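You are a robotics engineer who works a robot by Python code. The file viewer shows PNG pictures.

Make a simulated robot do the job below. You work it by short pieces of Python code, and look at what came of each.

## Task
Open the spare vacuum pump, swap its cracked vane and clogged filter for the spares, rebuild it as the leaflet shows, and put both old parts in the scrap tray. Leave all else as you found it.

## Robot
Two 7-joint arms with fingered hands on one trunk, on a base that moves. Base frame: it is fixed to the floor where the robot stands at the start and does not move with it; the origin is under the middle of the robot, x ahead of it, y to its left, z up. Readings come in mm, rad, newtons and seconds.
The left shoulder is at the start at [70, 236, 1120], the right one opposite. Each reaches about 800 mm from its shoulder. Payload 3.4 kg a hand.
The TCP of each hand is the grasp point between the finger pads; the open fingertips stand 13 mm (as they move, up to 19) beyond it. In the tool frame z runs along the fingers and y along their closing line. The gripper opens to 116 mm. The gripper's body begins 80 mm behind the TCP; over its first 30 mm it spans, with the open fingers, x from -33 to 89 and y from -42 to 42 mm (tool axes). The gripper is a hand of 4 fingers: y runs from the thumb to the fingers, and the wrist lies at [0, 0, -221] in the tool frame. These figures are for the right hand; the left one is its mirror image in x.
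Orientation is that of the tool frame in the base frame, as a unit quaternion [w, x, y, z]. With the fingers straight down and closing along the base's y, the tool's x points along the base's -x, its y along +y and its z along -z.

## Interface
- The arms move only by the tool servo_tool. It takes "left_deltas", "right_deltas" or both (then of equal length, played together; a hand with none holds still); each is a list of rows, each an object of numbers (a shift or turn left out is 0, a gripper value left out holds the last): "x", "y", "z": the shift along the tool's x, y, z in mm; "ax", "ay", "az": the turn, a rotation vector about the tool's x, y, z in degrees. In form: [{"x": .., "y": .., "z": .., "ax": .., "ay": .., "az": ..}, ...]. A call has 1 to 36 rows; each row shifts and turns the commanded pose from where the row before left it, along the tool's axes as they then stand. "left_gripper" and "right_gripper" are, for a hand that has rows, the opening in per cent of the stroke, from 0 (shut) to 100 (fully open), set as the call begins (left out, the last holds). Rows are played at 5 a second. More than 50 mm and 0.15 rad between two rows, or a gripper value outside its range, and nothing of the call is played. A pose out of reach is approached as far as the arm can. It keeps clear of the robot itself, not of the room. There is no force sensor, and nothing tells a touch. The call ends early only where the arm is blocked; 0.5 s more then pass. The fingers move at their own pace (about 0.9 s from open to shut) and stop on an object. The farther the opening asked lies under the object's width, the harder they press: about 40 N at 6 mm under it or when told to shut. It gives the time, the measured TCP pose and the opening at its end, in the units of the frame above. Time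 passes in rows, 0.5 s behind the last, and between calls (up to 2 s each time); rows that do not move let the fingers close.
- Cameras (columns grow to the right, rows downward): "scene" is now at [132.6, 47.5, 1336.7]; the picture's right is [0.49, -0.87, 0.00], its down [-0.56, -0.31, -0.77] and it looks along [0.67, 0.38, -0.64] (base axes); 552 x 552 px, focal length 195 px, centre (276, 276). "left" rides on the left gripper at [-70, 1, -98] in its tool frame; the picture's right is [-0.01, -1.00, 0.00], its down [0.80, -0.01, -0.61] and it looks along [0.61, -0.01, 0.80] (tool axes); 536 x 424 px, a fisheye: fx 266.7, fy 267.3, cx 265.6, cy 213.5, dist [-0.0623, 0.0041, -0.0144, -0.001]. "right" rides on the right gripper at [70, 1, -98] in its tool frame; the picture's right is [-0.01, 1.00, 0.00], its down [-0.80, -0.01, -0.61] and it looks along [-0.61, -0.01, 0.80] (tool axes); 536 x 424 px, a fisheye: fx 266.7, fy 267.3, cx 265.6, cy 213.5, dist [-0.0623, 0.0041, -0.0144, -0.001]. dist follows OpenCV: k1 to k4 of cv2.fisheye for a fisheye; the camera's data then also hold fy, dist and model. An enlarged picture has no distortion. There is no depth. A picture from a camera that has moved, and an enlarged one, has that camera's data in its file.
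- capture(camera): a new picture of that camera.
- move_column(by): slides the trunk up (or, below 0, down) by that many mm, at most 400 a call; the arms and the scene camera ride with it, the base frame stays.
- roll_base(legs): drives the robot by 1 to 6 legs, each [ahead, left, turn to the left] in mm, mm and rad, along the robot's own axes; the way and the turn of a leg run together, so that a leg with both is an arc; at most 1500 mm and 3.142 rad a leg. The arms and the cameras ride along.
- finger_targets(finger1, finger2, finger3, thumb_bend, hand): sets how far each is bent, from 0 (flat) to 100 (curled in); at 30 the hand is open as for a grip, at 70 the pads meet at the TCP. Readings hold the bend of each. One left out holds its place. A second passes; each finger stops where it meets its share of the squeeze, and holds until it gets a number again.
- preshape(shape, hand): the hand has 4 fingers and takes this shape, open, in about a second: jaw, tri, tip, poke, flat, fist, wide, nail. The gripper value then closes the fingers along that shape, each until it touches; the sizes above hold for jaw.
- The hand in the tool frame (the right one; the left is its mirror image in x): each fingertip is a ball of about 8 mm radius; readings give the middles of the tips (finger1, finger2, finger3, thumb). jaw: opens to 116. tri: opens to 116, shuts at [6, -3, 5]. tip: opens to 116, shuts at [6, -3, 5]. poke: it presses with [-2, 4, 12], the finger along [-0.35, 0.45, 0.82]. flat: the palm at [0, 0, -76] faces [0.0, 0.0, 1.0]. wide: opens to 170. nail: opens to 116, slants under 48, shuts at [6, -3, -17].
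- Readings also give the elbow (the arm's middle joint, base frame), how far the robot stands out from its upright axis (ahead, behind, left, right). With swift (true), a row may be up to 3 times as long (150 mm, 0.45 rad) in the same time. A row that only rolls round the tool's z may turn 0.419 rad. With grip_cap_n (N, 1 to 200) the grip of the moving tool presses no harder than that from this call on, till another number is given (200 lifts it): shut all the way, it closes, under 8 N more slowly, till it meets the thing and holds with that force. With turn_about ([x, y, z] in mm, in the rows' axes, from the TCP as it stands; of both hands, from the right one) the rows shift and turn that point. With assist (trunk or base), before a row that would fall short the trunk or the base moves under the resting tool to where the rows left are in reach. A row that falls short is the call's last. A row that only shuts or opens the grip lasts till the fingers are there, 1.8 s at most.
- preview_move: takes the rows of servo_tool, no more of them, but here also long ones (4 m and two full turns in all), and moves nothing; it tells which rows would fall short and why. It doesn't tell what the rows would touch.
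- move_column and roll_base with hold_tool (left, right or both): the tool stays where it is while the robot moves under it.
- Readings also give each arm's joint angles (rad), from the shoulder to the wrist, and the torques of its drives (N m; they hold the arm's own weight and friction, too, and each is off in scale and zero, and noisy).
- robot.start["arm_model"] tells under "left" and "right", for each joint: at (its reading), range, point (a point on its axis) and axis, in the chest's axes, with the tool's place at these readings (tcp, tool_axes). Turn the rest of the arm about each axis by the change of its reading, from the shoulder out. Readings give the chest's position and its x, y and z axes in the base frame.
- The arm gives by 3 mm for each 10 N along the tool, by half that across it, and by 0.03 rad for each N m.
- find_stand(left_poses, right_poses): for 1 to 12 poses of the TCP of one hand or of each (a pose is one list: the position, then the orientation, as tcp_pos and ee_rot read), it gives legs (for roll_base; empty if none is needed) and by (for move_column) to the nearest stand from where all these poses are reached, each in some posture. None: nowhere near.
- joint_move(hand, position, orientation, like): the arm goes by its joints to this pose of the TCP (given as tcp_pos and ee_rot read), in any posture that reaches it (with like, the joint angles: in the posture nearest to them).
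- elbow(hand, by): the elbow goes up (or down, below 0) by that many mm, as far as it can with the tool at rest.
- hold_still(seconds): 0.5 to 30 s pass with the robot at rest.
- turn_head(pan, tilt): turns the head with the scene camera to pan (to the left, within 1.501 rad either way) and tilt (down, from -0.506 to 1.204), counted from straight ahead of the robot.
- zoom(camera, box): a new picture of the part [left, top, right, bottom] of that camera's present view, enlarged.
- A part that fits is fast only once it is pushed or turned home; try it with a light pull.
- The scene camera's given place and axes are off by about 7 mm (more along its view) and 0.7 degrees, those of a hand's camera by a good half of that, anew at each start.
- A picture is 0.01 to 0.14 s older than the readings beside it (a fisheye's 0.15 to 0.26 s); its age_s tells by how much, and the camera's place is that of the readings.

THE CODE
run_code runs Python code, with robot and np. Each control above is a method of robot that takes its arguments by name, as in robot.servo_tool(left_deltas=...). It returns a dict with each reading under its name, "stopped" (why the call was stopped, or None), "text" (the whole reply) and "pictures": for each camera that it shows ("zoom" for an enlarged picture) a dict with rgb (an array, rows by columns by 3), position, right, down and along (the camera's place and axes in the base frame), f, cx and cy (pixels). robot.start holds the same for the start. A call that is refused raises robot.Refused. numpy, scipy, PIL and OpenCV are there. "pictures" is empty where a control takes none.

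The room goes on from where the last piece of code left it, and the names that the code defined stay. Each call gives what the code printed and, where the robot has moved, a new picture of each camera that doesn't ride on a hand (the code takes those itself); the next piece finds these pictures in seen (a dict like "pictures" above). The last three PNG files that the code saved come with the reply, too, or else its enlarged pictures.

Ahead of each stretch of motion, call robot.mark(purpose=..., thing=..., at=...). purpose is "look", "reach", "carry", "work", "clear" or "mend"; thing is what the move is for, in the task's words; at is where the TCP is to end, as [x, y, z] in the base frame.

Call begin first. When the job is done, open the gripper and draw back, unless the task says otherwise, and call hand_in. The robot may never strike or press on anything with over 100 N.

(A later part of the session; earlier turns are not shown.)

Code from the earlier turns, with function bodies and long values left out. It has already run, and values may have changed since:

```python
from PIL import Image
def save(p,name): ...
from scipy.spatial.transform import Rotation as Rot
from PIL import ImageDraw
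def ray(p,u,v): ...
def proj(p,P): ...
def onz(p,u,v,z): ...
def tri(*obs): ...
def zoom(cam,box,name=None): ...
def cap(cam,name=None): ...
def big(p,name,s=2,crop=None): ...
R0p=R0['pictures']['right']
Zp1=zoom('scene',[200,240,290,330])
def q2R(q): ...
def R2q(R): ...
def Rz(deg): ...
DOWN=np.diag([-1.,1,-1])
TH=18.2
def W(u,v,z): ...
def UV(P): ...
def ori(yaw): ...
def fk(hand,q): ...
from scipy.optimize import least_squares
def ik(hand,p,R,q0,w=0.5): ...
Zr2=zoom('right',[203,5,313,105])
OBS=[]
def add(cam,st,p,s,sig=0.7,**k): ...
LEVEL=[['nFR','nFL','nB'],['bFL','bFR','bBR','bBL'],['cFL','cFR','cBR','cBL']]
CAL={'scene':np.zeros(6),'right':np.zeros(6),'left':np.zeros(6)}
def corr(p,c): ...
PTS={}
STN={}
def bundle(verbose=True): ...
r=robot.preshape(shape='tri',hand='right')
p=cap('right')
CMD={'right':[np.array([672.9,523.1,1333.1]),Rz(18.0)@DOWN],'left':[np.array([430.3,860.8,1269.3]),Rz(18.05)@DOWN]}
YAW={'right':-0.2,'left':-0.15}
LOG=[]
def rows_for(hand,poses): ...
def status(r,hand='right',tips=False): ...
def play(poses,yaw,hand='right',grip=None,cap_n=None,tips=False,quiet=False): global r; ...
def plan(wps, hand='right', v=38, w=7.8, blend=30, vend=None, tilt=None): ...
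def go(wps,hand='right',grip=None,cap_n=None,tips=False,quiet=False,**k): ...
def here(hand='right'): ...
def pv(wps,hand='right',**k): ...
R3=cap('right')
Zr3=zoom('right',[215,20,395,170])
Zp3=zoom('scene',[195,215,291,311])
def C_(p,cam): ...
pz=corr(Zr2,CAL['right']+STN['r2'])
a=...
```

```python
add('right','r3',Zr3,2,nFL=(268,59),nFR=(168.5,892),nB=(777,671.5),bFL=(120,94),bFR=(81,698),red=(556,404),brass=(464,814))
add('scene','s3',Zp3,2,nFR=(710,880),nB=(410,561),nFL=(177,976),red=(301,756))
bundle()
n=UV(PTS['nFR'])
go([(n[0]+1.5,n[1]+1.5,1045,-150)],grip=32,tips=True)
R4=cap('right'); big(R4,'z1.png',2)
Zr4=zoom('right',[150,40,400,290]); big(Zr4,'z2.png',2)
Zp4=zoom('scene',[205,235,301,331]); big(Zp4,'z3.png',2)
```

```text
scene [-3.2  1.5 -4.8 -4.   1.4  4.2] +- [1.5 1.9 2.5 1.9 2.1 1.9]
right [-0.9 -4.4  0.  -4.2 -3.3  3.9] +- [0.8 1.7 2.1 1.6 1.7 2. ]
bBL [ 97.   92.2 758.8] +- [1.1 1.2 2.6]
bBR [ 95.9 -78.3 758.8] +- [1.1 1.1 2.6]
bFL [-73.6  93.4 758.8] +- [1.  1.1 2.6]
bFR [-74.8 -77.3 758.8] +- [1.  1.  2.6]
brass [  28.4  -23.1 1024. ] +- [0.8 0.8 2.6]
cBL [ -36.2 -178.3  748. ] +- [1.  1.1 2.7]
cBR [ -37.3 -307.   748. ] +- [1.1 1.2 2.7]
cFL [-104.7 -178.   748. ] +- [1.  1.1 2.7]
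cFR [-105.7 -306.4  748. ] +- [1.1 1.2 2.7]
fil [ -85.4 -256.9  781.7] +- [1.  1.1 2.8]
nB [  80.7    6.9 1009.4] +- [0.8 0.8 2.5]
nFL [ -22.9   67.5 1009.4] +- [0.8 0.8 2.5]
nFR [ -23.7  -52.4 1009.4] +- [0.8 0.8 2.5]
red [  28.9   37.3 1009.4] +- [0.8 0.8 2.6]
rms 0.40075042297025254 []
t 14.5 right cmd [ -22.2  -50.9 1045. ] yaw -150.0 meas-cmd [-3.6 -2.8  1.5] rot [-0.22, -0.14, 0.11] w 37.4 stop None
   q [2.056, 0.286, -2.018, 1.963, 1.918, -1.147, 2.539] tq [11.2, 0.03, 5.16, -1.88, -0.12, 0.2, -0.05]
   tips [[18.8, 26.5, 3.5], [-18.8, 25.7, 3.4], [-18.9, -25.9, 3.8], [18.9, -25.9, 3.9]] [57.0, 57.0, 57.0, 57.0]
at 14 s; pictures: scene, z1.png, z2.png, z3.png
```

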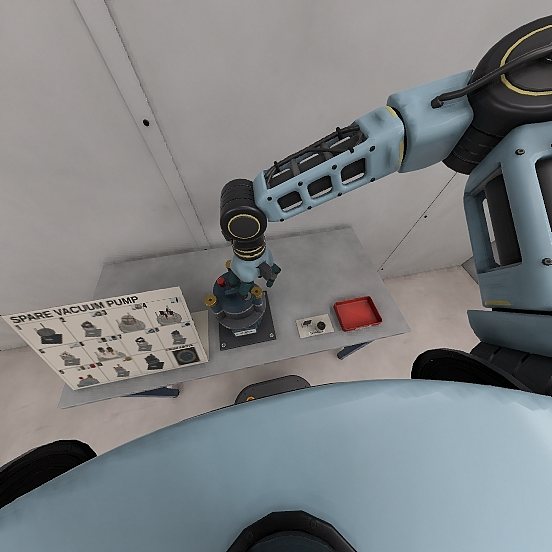

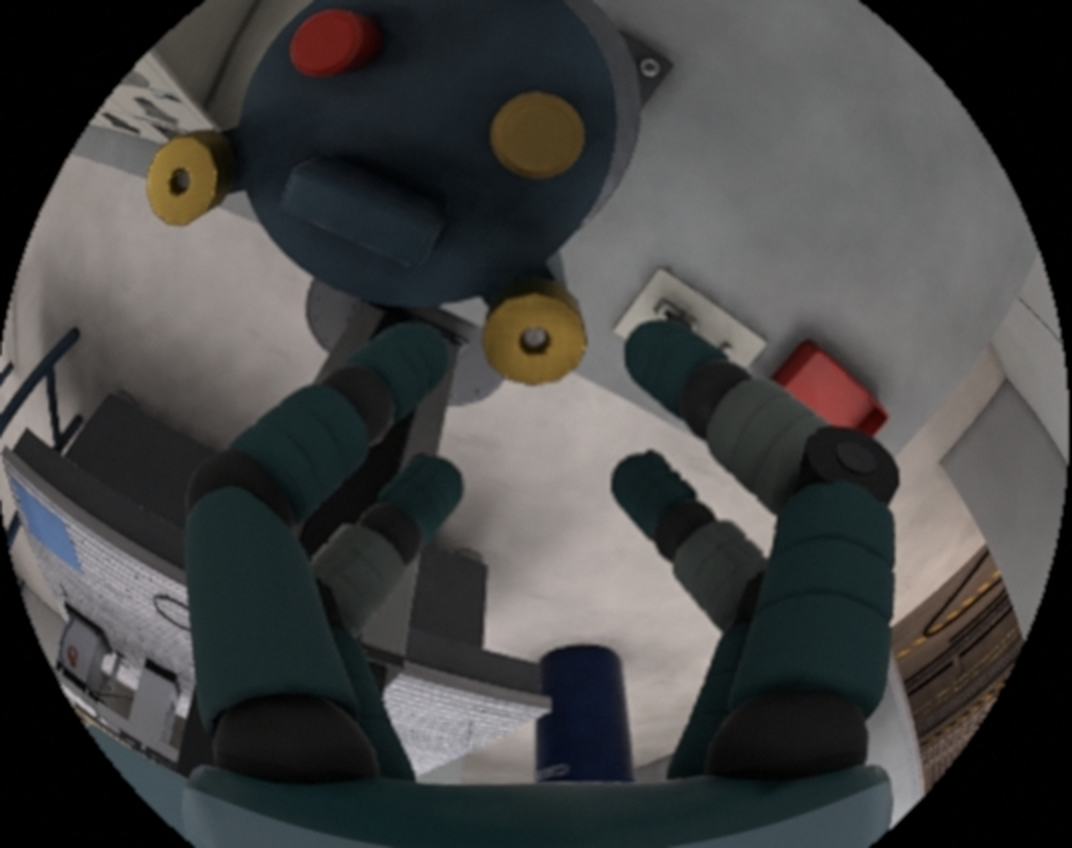

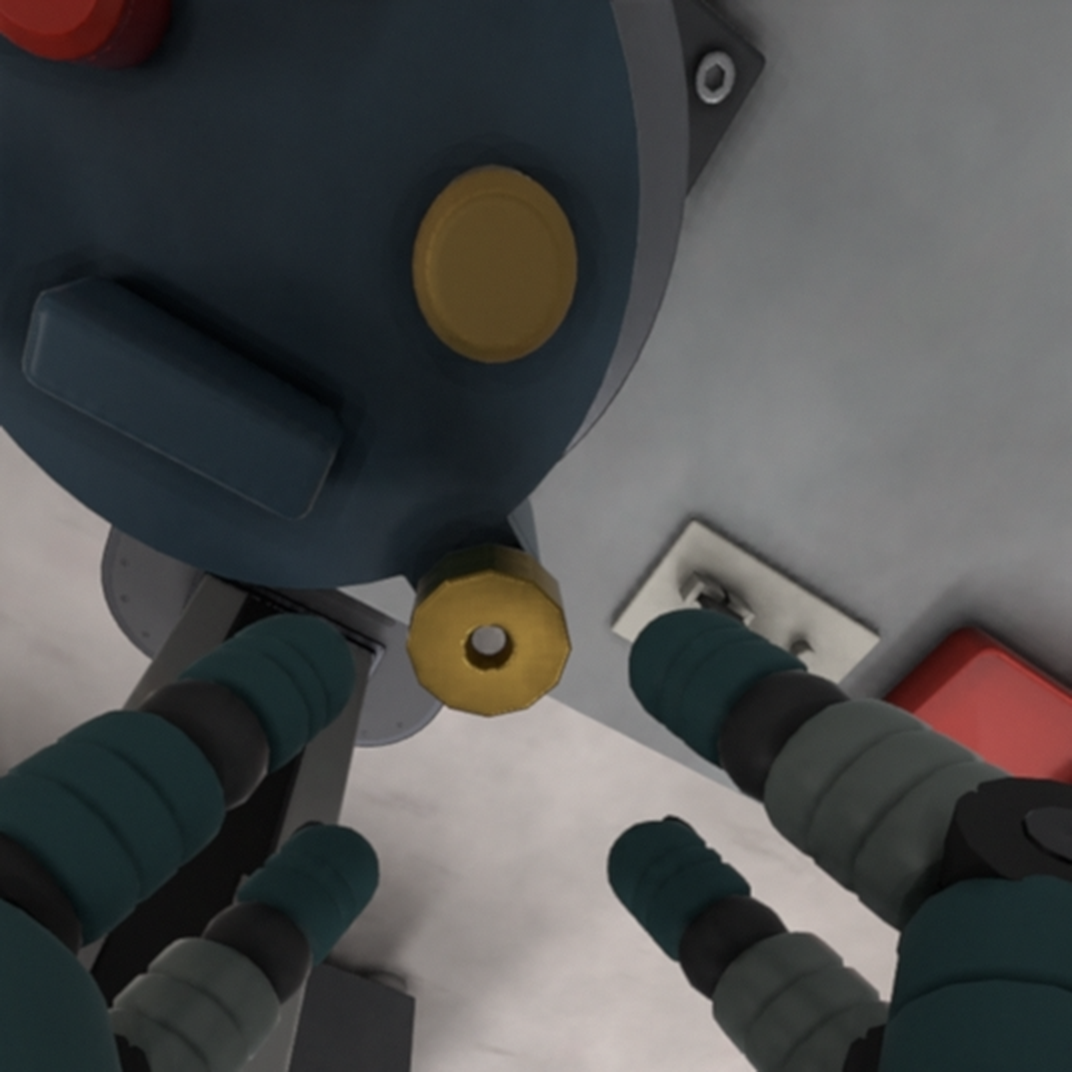

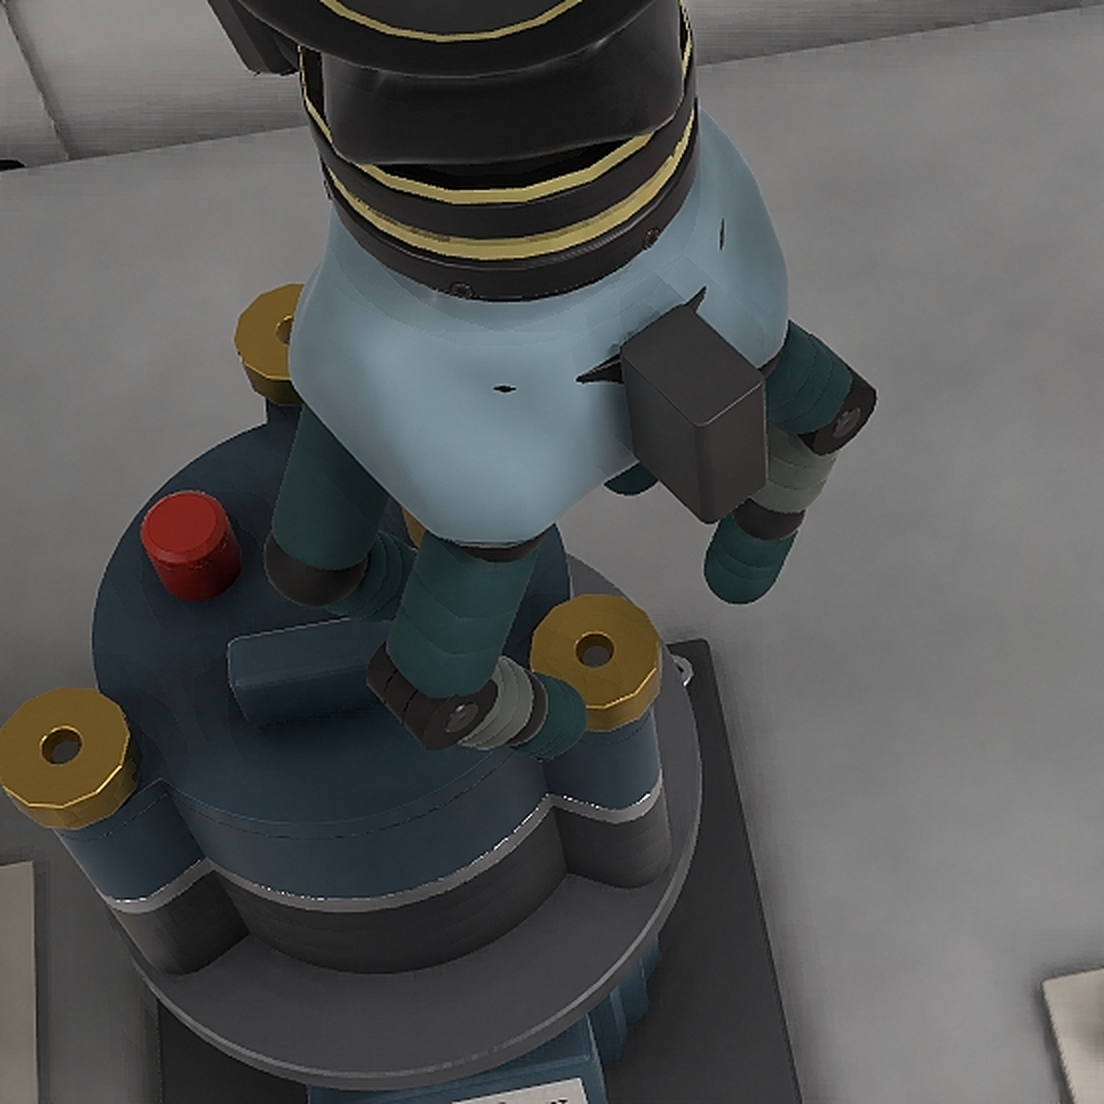

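```python
add('right','r4',Zr4,2,nFR=(490,647),brass=(494,265),bBR=(714,77),cBL=(693,520),cFL=(612,626),cBR=(879,636))
add('scene','s4',Zp4,2,nFR=(594,649),nFL=(60,744),red=(185,524))
bundle()
def tool_of(r,hand='right'): return np.array(r[hand+'_tcp_pos']),q2R(r[hand+'_ee_rot'])
def T2W(r,t,hand='right'):
    P,R=tool_of(r,hand); return P+R@np.array(t,float)
def W2T(r,X,hand='right'):
    P,R=tool_of(r,hand); return R.T@(np.array(X)-P)
def draw(p,name,s=2,pts=(),circles=(),balls=(),lines=(),crop=None):
    im=Image.fromarray(p['rgb']); x0=y0=0
    if crop: im=im.crop(crop); x0,y0=crop[:2]
    im=im.resize((int(im.width*s),int(im.height*s)),Image.LANCZOS); d=ImageDraw.Draw(im)
    f=lambda X: tuple((proj(p,X)-[x0,y0])*s)
    for X in pts:
        a,b=f(X); d.line([a-5,b,a+5,b],fill=(0,255,0)); d.line([a,b-5,a,b+5],fill=(0,255,0))
    for X,rad in circles:
        for t in np.linspace(0,2*np.pi,48,endpoint=False):
            a,b=f(X+rad*np.array([np.cos(t),np.sin(t),0])); d.ellipse([a-1,b-1,a+1,b+1],fill=(255,0,255))
    for X,rad in balls:
        n=X-p['position']; n/=np.linalg.norm(n); e1=np.cross(n,[0.3,0.5,0.8]); e1/=np.linalg.norm(e1); e2=np.cross(n,e1)
        for t in np.linspace(0,2*np.pi,48,endpoint=False):
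            a,b=f(X+rad*(np.cos(t)*e1+np.sin(t)*e2)); d.ellipse([a-1,b-1,a+1,b+1],fill=(255,255,0))
    for A,B in lines: d.line([f(A),f(B)],fill=(0,255,255))
    im.save(name)
r4=r
tips=[T2W(r,[sx*19,sy*26.0,3.8]) for sx in(1,-1) for sy in(1,-1)]
draw(C_(Zr4,'right'),'z1.png',balls=[(t,8) for t in tips],circles=[(PTS['nFR'],15)])
draw(corr(Zp4,CAL['scene']),'z2.png',balls=[(t,8) for t in tips],circles=[(PTS['nFR'],15)])
print(STN['r4'],W2T(r,PTS['nFR']))
```

```text
scene [-3.5  1.8 -4.4 -3.9  1.   4.6] +- [1.3 1.7 2.5 1.8 1.9 1.8]
right [-0.8 -4.7 -0.1 -4.4 -1.7  4.1] +- [0.5 1.6 2.  1.1 1.5 1.8]
bBL [ 97.4  93.1 758.5] +- [0.9 0.9 2.5]
bBR [ 96.3 -77.9 758.5] +- [0.7 0.7 2.5]
bFL [-73.3  94.2 758.5] +- [0.7 0.7 2.5]
bFR [-74.5 -76.4 758.5] +- [0.6 0.6 2.5]
brass [  28.6  -22.5 1023.6] +- [0.5 0.5 2.5]
cBL [ -35.9 -177.5  746.9] +- [0.7 0.7 2.6]
cBR [ -37.1 -306.1  746.9] +- [0.8 0.9 2.6]
cFL [-104.3 -177.1  747. ] +- [0.7 0.7 2.6]
cFR [-105.4 -305.7  746.9] +- [0.8 0.9 2.6]
fil [ -85.1 -256.1  780.8] +- [0.7 0.8 2.7]
nB [  80.9    7.5 1009.3] +- [0.5 0.5 2.5]
nFL [ -22.7   68.1 1009.3] +- [0.5 0.5 2.5]
nFR [ -23.6  -51.8 1009.3] +- [0.5 0.5 2.5]
red [  29.1   37.9 1009.2] +- [0.5 0.5 2.5]
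rms 0.5281768058993502 [('r4', 'cFL', [0.5, 2.2]), ('r4', 'cBR', [2.0, 0.2])]
[ 0.1  0.1 -0.1 -0.3  1.2 -0.5] [ 2.9 -0.7 37.2]
at 14 s; pictures: z1.png, z2.png
```

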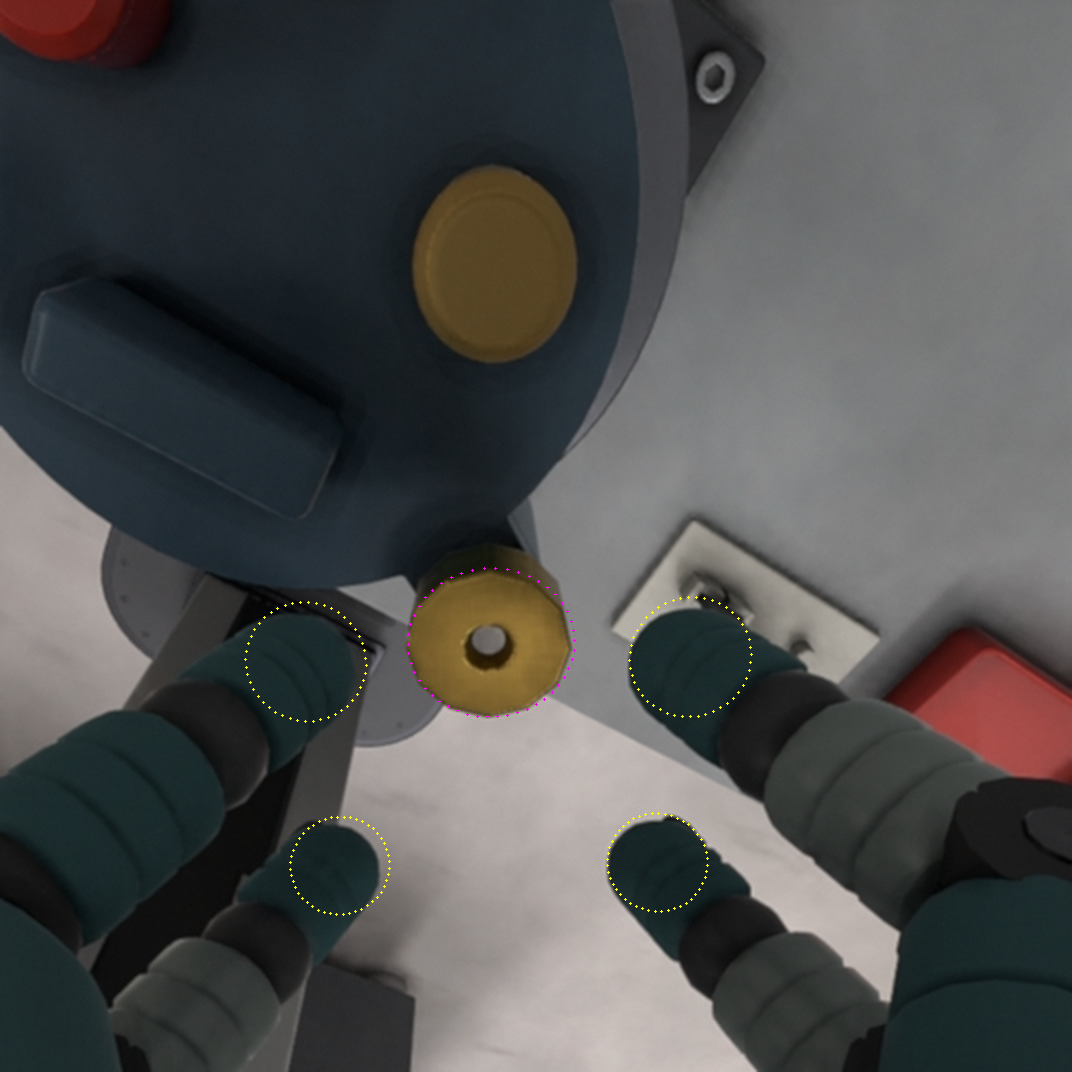

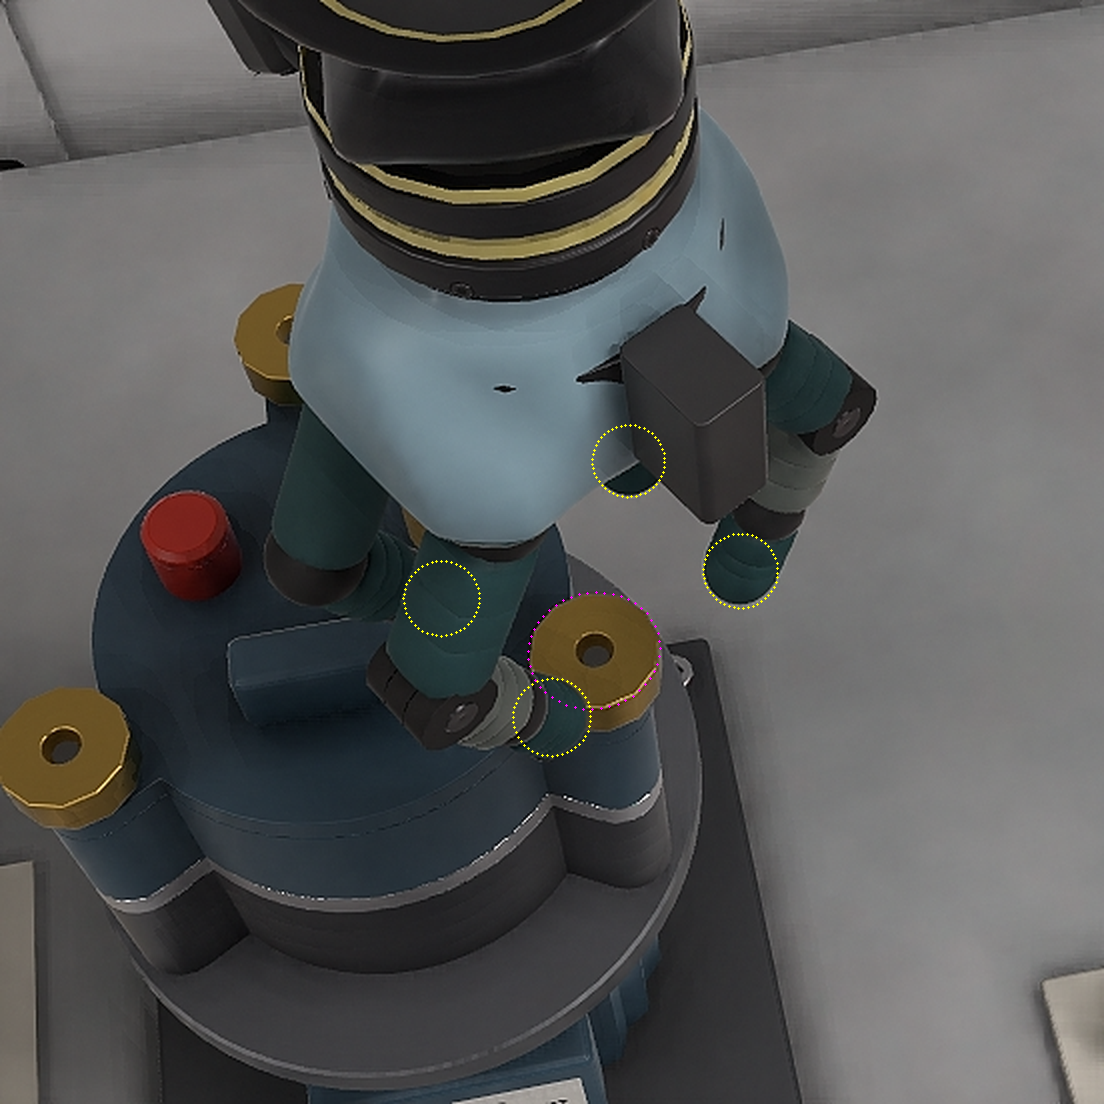

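```python
TOBS=[]
for (sx,sy),(u,v) in {(1,-1):(299,670),(1,1):(686,664),(-1,-1):(333.5,870.5),(-1,1):(653.5,866.5)}.items():
    TOBS.append(('right',None,Zr4,T2W(r4,[sx*19,sy*26.1,3.7]),u/2,v/2,1.0))
TOBS.append(('scene','s4',Zp4,T2W(r4,[-19,26.1,3.7]),741/2,568/2,2.0))
def bundle(verbose=True):
    names=sorted({o[3] for o in OBS}); sts=sorted({o[1] for o in OBS}); cams=['scene','right','left']
    x0=[CAL[c] for c in cams]+[STN.get(s,np.zeros(6)) for s in sts]
    for n in names:
        ob=[(corr(o[2],CAL[o[0]]),o[4],o[5]) for o in OBS if o[3]==n]
        if n in PTS: x0.append(PTS[n])
        else: x0.append(tri(*ob)[0] if len({o[1] for o in OBS if o[3]==n})>1 else onz(*ob[0],900))
    x0=np.concatenate(x0); a=18; b=18+6*len(sts)
    def f(x,det=False):
        C=dict(zip(cams,x[:a].reshape(3,6))); S=dict(zip(sts,x[a:b].reshape(-1,6))); P=dict(zip(names,x[b:].reshape(-1,3)))
        cache={}; res=[]
        for cam,st,p,n,u,v,sg in OBS:
            if id(p) not in cache: cache[id(p)]=corr(p,C[cam]+S[st])
            res.append((proj(cache[id(p)],P[n])-[u,v])/sg)
        if det: return C,S,P,res
        for cam,st,p,X,u,v,sg in TOBS: res.append((proj(corr(p,C[cam]+(S[st] if st else 0)),X)-[u,v])/sg)
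        res.append(C['scene']/[4,4,6,7,7,7])
        for c in cams[1:]: res.append(C[c]/[2.3,2.3,3.3,4,4,4])
        for s in sts: res.append(S[s]/[.6,.6,.6,1.5,1.5,1.5])
        for g in LEVEL:
            z=np.array([P[n][2] for n in g if n in P]); 
            if len(z)>1: res.append((z-z.mean())/0.15)
        return np.concatenate(res)
    s=least_squares(f,x0,loss='soft_l1',f_scale=2,x_scale='jac')
    C,S,P,res=f(s.x,True); CAL.update(C); PTS.update(P); STN.update(S)
    sd=np.sqrt(np.diag(np.linalg.pinv(s.jac.T@s.jac)))
    if verbose:
        for i,c in enumerate(cams[:2]): print(c,C[c],'+-',sd[6*i:6*i+6])
        for i,n in enumerate(names): print(n,UV(P[n]),'+-',sd[b+3*i:b+3*i+3])
        print('rms',np.sqrt(np.mean(np.square(res))),[(o[1],o[3],e.round(1).tolist()) for o,e in zip(OBS,res) if np.abs(e).max()>2])
bundle()
def tool_ray(r,p,u,v,hand='right'):
    o,d=ray(corr(p,CAL[hand]),u,v); P,R=tool_of(r,hand); return R.T@(o-P),R.T@d
def on_tool(r,p,u,v,ax,val,hand='right'):
    o,d=tool_ray(r,p,u,v,hand); return o+d*(val-o[ax])/d[ax]
for n,(u,v) in dict(tip=(656,354),dip=(722,402),pip=(848,470),mcp=(788,745)).items(): print(n,on_tool(r4,R4,u/2,v/2,0,19))
for n,(u,v) in dict(tip=(415,357),dip=(350,405),pip=(242,500),mcp=(290,745)).items(): print(n,on_tool(r4,R4,u/2,v/2,0,19))
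print('nut in tool',on_tool(r4,Zr4,245,323.5,2,W2T(r4,PTS['nFR'])[2]))
# heights on the pump from the low first view
pz=corr(Zp1,CAL['scene']+STN['s1'])
def height_at(p,X,u,v):
    o,d=ray(p,u,v); t=((X-o)[:2]@d[:2])/(d[:2]@d[:2]); return (o+t*d)[2]
def near_pt(p,X,rad):
    d=(p['position']-X)*[1,1,0]; return X+d/np.linalg.norm(d)*rad
for n,(rad,u,v) in dict(top=(14.7,639,416),knobbottom=(14.7,641,446),covertop=(12.5,645,457),coverbot=(12.5,645,471),platetop=(12.5,652,557),platebot=(12.5,653,576),statorbot=(12.5,660,667)).items(): print(n,height_at(pz,near_pt(pz,PTS['nFR'],rad),u/2,v/2))
```

```text
scene [-3.7  2.  -3.4 -4.   1.   4. ] +- [1.2 1.2 1.2 1.9 2.  1.9]
right [-0.1 -5.5  0.6 -4.9 -1.5  3.5] +- [0.2 0.2 0.5 1.2 1.5 1.8]
bBL [ 97.7  93.2 757.5] +- [0.9 0.9 1.2]
bBR [ 96.6 -77.8 757.5] +- [0.7 0.7 1.2]
bFL [-73.   94.2 757.5] +- [0.7 0.7 1.2]
bFR [-74.1 -76.4 757.5] +- [0.6 0.6 1.2]
brass [  28.9  -22.4 1022.6] +- [0.4 0.4 1. ]
cBL [ -35.5 -177.4  746. ] +- [0.7 0.7 1.4]
cBR [ -36.6 -306.1  745.9] +- [0.8 0.9 1.4]
cFL [-103.9 -177.1  746. ] +- [0.7 0.7 1.4]
cFR [-104.9 -305.7  746. ] +- [0.8 0.9 1.4]
fil [ -84.7 -256.1  779.9] +- [0.7 0.8 1.6]
nB [  81.2    7.7 1008.3] +- [0.5 0.5 0.8]
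nFL [ -22.5   68.2 1008.3] +- [0.5 0.5 0.8]
nFR [ -23.2  -51.7 1008.3] +- [0.4 0.4 0.8]
red [  29.4   38.  1008.3] +- [0.5 0.5 1. ]
rms 0.5174715405785473 [('r4', 'cFL', [0.5, 2.1])]
tip [19.  25.2  3.6]
dip [ 19.   34.9 -14.2]
pip [ 19.   54.2 -34.6]
mcp [ 19.   27.2 -79.6]
tip [ 19.  -26.    3.4]
dip [ 19.  -35.8 -13.9]
pip [ 19.  -48.7 -40. ]
mcp [ 19.  -28.3 -78.8]
nut in tool [ 3.1 -0.2 38.2]
top 1008.29259270698
knobbottom 995.947008435494
covertop 989.3673038429667
coverbot 983.4893402662976
platetop 945.756147070278
platebot 937.1282069158374
statorbot 893.9755169185822
at 14 s; pictures: none, as the robot has not moved
```

```python
def rel(t,hand='right'):
    P,R=CMD[hand]; return np.r_[UV(P+R@np.array(t,float)),YAW[hand]]
tgt=rel([3.1,-0.2,39.2]); mid=tgt.copy(); mid[2]+=22
go([mid,tgt],grip=19,v=10,blend=5,tips=True)
def hz(name='z1.png',box=(180,110,360,290),s=2):
    p=zoom('right',box); big(p,name,s); return p
def sz(X,name='z2.png',half=48,s=2):
    c=proj(C_(seen['scene'],'scene'),X); p=zoom('scene',[c[0]-half,c[1]-half,c[0]+half,c[1]+half]); 
    if name: big(p,name,s)
    return p
a=hz(); 
tp=[T2W(r,t) for t in r['right_fingertips']]
draw(C_(a,'right'),'z1.png',circles=[(T2W(r,[0,0,-1]),15),(T2W(r,[0,0,-1]),4.3)])
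b=sz(PTS['nFR'])
```

```text
t 16.1 right cmd [ -19.6  -49.2 1005.8] yaw -150.0 meas-cmd [-2.7 -2.   3.2] rot [-0.1, -0.13, 0.11] w 21.8 stop None
   q [1.981, 0.246, -2.073, 1.936, 1.836, -1.082, 2.564] tq [10.14, -0.4, 5.41, -2.09, -0.2, 0.58, -0.04]
   tips [[18.7, 18.7, 4.2], [-18.5, 18.3, 4.7], [-19.5, -19.1, 5.3], [19.2, -18.1, 3.1]] [63.0, 63.0, 63.0, 63.0]
at 16 s; pictures: scene, z1.png, z2.png
```

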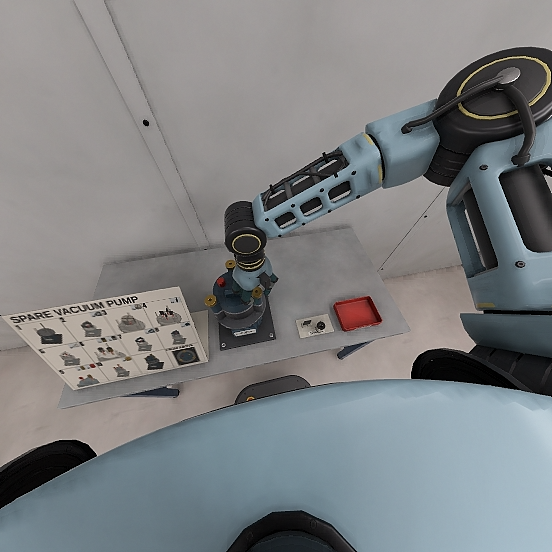

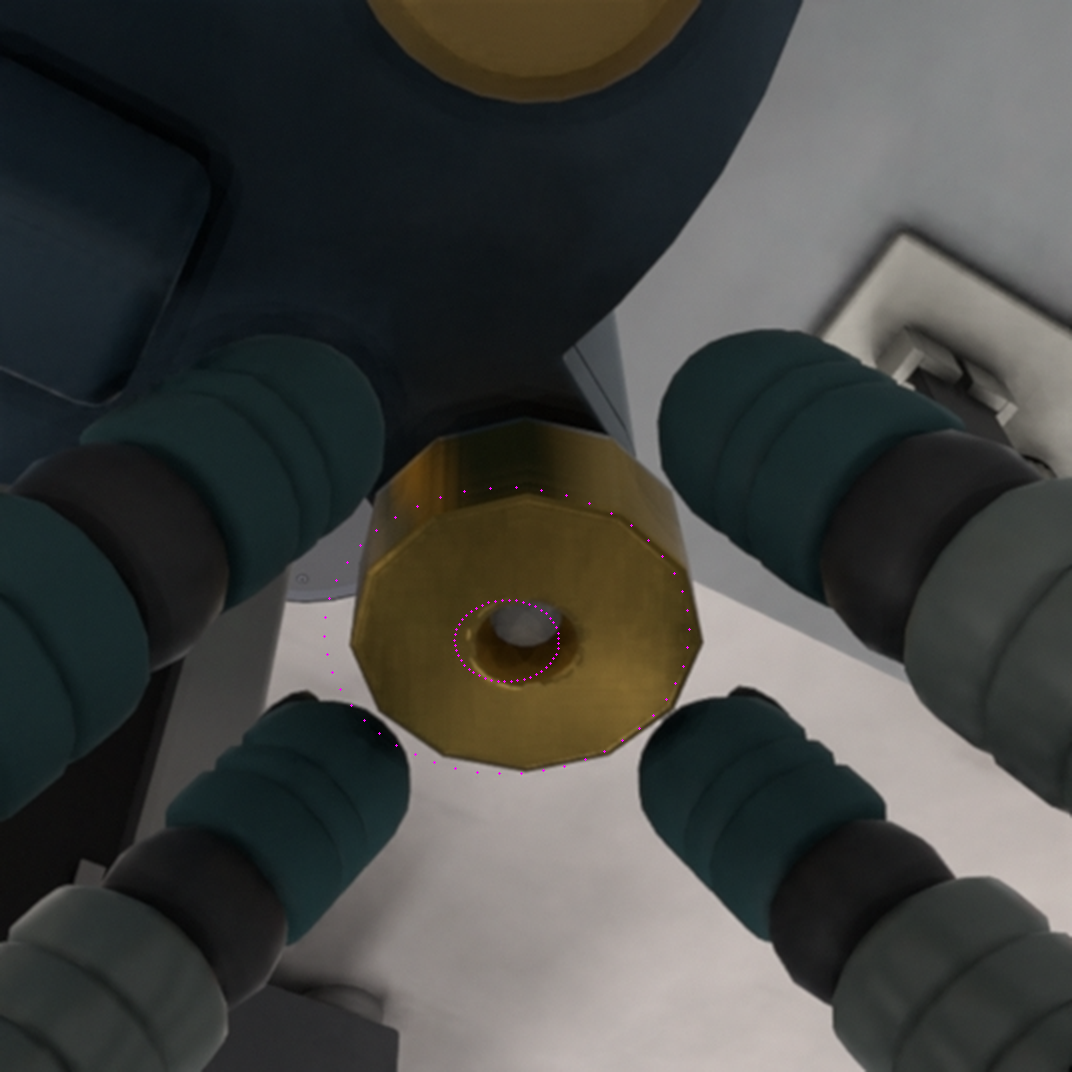

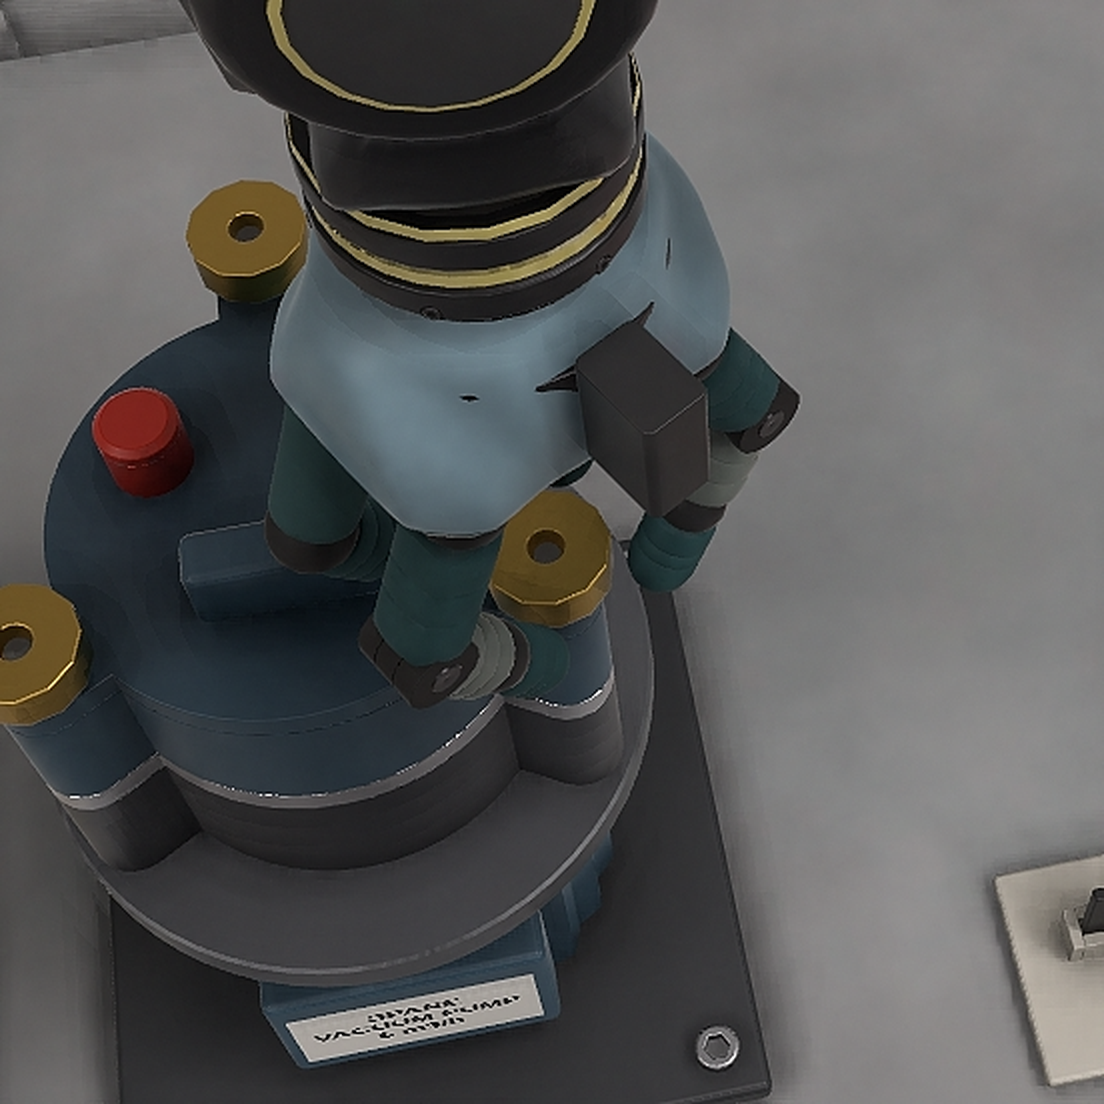

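```python
def mount(r,p,hand='right'):
    P,R=tool_of(r,hand); return R.T@(p['position']-P), R.T@np.array([p['right'],p['down'],p['along']]).T
np.set_printoptions(precision=4)
for rr,pp in ((robot.start,R0p),(r4,Zr4),(r4,R4),(r,a),(LOG[0][3],Zr3)): m=mount(rr,pp); print(m[0],m[1].T.ravel())
np.set_printoptions(precision=1)
c=robot.capture(camera='right'); print(c.keys(), c['pictures']['right']['position'],a['position'])
```

```text
[ 71.3019   0.6019 -99.1442] [-0.009   1.     -0.0014 -0.7966 -0.008  -0.6045 -0.6045 -0.0043  0.7966]
[ 70.2655  -0.5345 -96.7901] [-0.0096  0.9999  0.0005 -0.7947 -0.0073 -0.607  -0.607  -0.0062  0.7947]
[ 70.2655  -0.5345 -96.7901] [-0.0096  0.9999  0.0005 -0.7947 -0.0073 -0.607  -0.607  -0.0062  0.7947]
[ 68.7761   0.6844 -96.3293] [-0.0083  1.     -0.0018 -0.7936 -0.0076 -0.6085 -0.6085 -0.0036  0.7935]
[ 71.512   -0.6503 -97.3722] [-0.0078  1.     -0.0006 -0.7936 -0.0066 -0.6084 -0.6083 -0.0043  0.7936]
dict_keys(['stopped', 'text', 'taken', 'pictures']) [ 652.8  475.4 1105.4] [ 652.8  475.4 1105.4]
at 16 s; pictures: none, as the robot has not moved
```

```python
def orth(A):
    U,_,Vt=np.linalg.svd(A); return U@Vt
MR=orth(np.array([[-0.0087,1,-0.0008],[-0.7952,-0.0074,-0.6063],[-0.6063,-0.0052,0.7952]]).T)
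MNT={'right':(np.array([70.,1,-98]),MR),'left':(np.array([-70.,1,-98]),orth(np.array([[-0.0087,-1,0.0008],[0.7952,-0.0074,-0.6063],[0.6063,-0.0052,0.7952]]).T))}
def nomT(p,hand='right'):
    q=dict(p); q['position']=MNT[hand][0].copy(); q['right'],q['down'],q['along']=MNT[hand][1].T; return q
def TP(p,hand='right'): return corr(nomT(p,hand),CAL[hand])
Zr5=a; r5=r
TOBS.clear()
for (sx,sy),(u,v) in {(1,-1):(299,670),(1,1):(686,664),(-1,-1):(333.5,870.5),(-1,1):(653.5,866.5)}.items():
    TOBS.append(('right',None,nomT(Zr4),np.array([sx*19,sy*26.1,3.8]),u/2,v/2,1.0))
for (sx,sy),(u,v) in {(1,-1):(292,428),(1,1):(750,422),(-1,-1):(336,775),(-1,1):(713,772)}.items():
    TOBS.append(('right',None,nomT(Zr5),np.array([sx*19,sy*18.6,4.2]),u/2,v/2,2.0))
TOBS.append(('scene','s4',Zp4,T2W(r4,[-19,26.1,3.7]),741/2,568/2,3.0))
bundle()
def fitcirc(p,pix,rad,x0,normal=(0,0,1),fixz=None):
    # circle of known radius, axis along z, through the rays of pix (1x pixels)
    rays=[ray(p,u,v) for u,v in pix]
    def f(x):
        z=x[2] if fixz is None else fixz
        rr=rad if fixz is None else x[2]
        return [np.linalg.norm((o+d*(z-o[2])/d[2])[:2]-x[:2])-rr for o,d in rays]
    x0=np.array(x0,float)
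    if fixz is not None: x0[2]=rad
    s=least_squares(f,x0); return s.x,np.round(s.fun,2)
print(fitcirc(TP(Zr5),np.array([(351,641),(704,641),(525,493),(528,771),(440,753),(612,753),(618,514),(433,515)])/2,15,[0,0,0]))
print(onz(TP(Zr5),527/2,642/2,0.5))
draw(TP(Zr5),'z1.png',balls=[(np.array([sx*19,sy*18.6,4.2]),7.5) for sx in(1,-1) for sy in(1,-1)],circles=[(np.array([0,0,1.]),15)])
```

```text
scene [-3.5  2.9 -3.4 -4.2  0.5  4.4] +- [1.3 1.2 1.2 1.9 2.  1.9]
right [-1.6 -6.2  0.7 -4.3 -1.5  4.3] +- [0.2 0.2 0.5 1.2 1.5 1.8]
bBL [ 97.1  93.7 756.7] +- [0.9 0.9 1.3]
bBR [ 96.  -77.4 756.7] +- [0.7 0.7 1.3]
bFL [-73.6  94.7 756.7] +- [0.7 0.8 1.3]
bFR [-74.8 -76.  756.7] +- [0.6 0.6 1.3]
brass [  28.3  -22.1 1021.9] +- [0.5 0.5 1. ]
cBL [ -36.2 -177.1  744.9] +- [0.7 0.7 1.4]
cBR [ -37.3 -305.8  744.9] +- [0.8 0.9 1.4]
cFL [-104.6 -176.7  744.9] +- [0.7 0.7 1.4]
cFR [-105.7 -305.4  744.9] +- [0.8 0.9 1.4]
fil [ -85.4 -255.8  778.8] +- [0.8 0.8 1.6]
nB [  80.5    7.9 1007.6] +- [0.6 0.5 0.8]
nFL [ -23.1   68.4 1007.6] +- [0.5 0.5 0.8]
nFR [ -23.9  -51.5 1007.6] +- [0.5 0.5 0.8]
red [  28.7   38.2 1007.6] +- [0.5 0.5 1. ]
rms 0.5138817816720783 []
(array([-0.4,  0.3,  1.1]), array([ 0. ,  0.1,  0. ,  0. , -0.1, -0. , -0.1,  0.1]))
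[0.1 0.3 0.5]
at 16 s; pictures: z1.png
```

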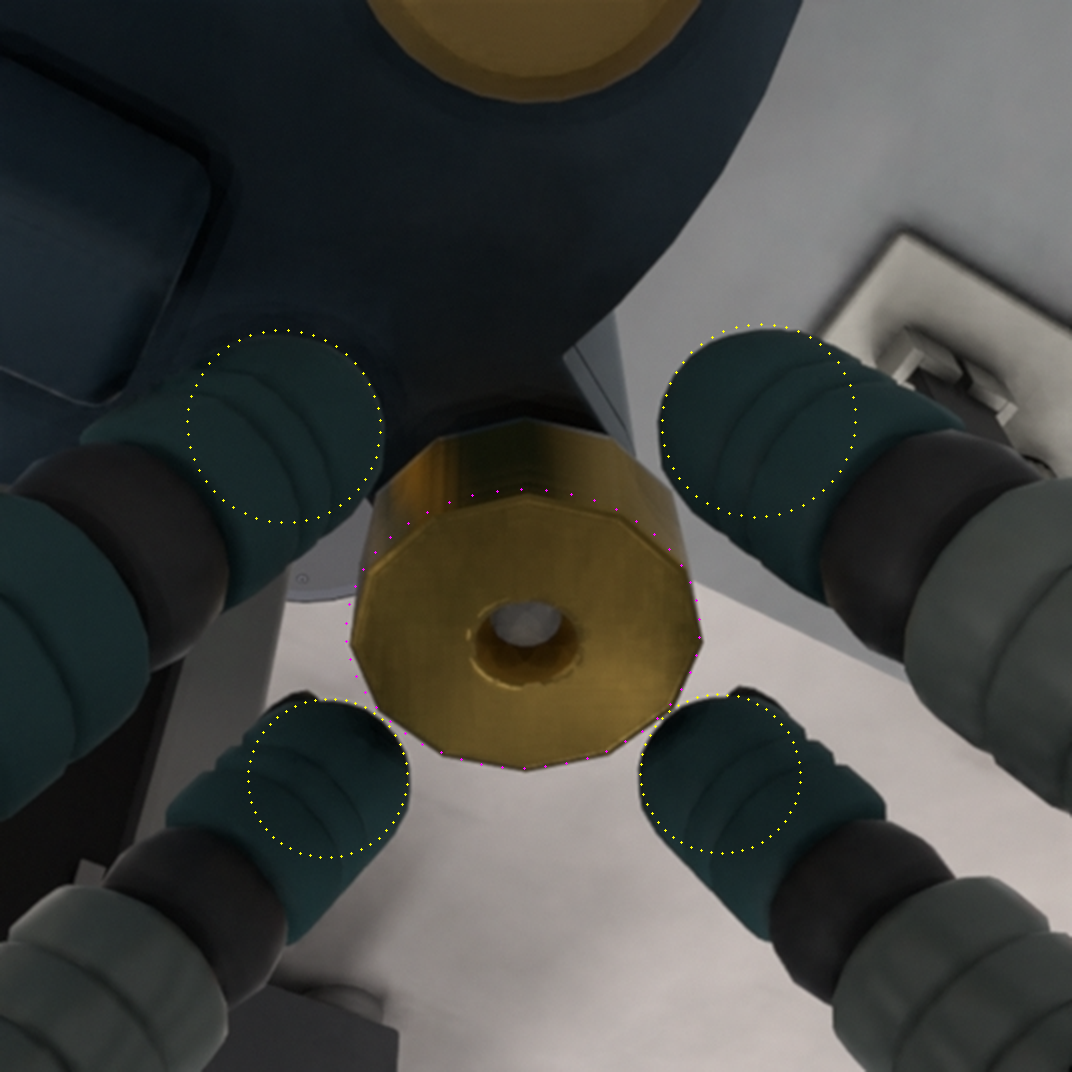

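```python
CMD['right'][0]=CMD['right'][0]+Rz(TH)@np.array([-3.9,-2.1,2.5])
robot.mark(purpose='work',thing='front right nut of the pump',at=PTS['nFR'].tolist())
def hold(n=1,hand='right',**k): return play([(CMD[hand][0],CMD[hand][1])]*n,YAW[hand],hand,**k)
def line(t,n,hand='right',**k):
    s=here(hand); t=np.array(t,float)
    return play([(W(*o[:3]),ori(o[3])) for o in [s+(t-s)*(i+1)/n for i in range(n)]],float(t[3]),hand,**k)
line(rel([0,0.3,1.8]),1)
hold(1,grip=0,cap_n=25,tips=True)
a=hz('z1.png')
def turn(deg,dz=0,step=20,hand='right',**k):
    s=here(hand); n=int(np.ceil(abs(deg)/step))+1
    wt=np.ones(n); wt[0]=wt[-1]=0.5; f=np.cumsum(wt)/wt.sum()
    return play([(W(s[0],s[1],s[2]+dz*x),ori(s[3]+deg*x)) for x in f],s[3]+deg,hand,**k)
print(robot.preview_move(right_deltas=[{'az':-20}]*15)['text'])
```

```text
t 16.9 right cmd [ -23.3  -51.6 1006.5] yaw -150.0 meas-cmd [ 1.4 -0.7  1. ] rot [-0.1, -0.13, 0.21] w 21.9 stop None
   q [1.977, 0.248, -2.077, 1.937, 1.829, -1.077, 2.566] tq [10.2, -0.03, 5.7, -1.49, -0.14, 0.74, -0.05]
t 18.6 right cmd [ -23.3  -51.6 1006.5] yaw -150.0 meas-cmd [ 0.8  0.9 -3.1] rot [-0.34, -0.04, 0.32] w 1.2 stop None
   q [1.974, 0.241, -2.079, 1.934, 1.827, -1.077, 2.567] tq [12.87, 0.62, 6.9, -3.39, -0.68, 0.72, -0.05]
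   tips [[19.5, 6.4, 3.3], [-19.7, 1.9, 1.8], [-19.2, -4.0, 2.8], [20.4, -0.3, 0.3]] [72.0, 73.0, 72.0, 76.0]
every row is in reach
right fingertips at the last pose, as now bent (base frame): [[625.0, 414.0, 1002.0], [588.0, 425.0, 1003.0], [589.0, 432.0, 1003.0], [627.0, 420.0, 1004.0]]
at 19 s; pictures: scene, z1.png
```

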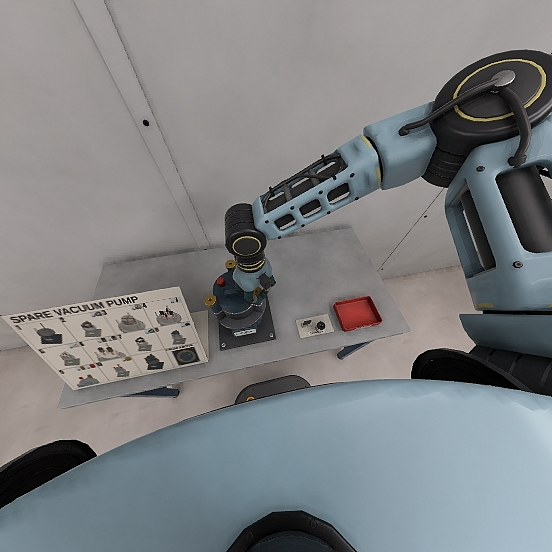

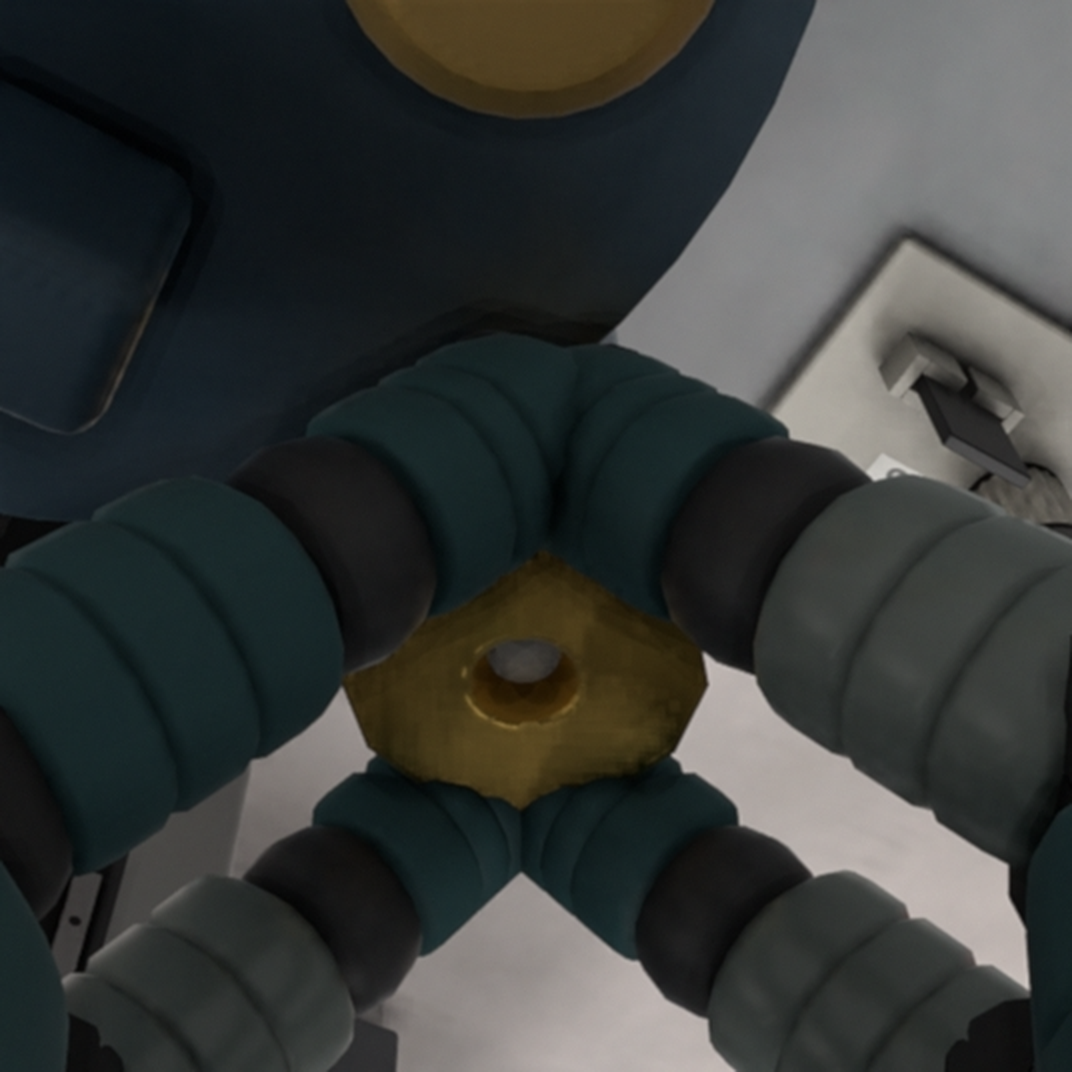

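```python
hold(1,grip=3,tips=True)
a=hz('z1.png'); b=sz(PTS['nFR'])
```

```text
t 19.5 right cmd [ -23.3  -51.6 1006.5] yaw -150.0 meas-cmd [ 0.1  1.6 -0.2] rot [-0.22, -0.14, 0.21] w 3.1 stop None
   q [1.976, 0.241, -2.075, 1.934, 1.831, -1.079, 2.567] tq [11.59, 1.07, 4.78, -3.75, -0.94, 0.06, -0.18]
   tips [[18.6, 9.8, 5.2], [-19.2, 6.9, 3.9], [-19.2, -11.4, 5.4], [19.1, -11.9, 5.4]] [69.0, 71.0, 68.0, 69.0]
at 20 s; pictures: scene, z1.png, z2.png
```

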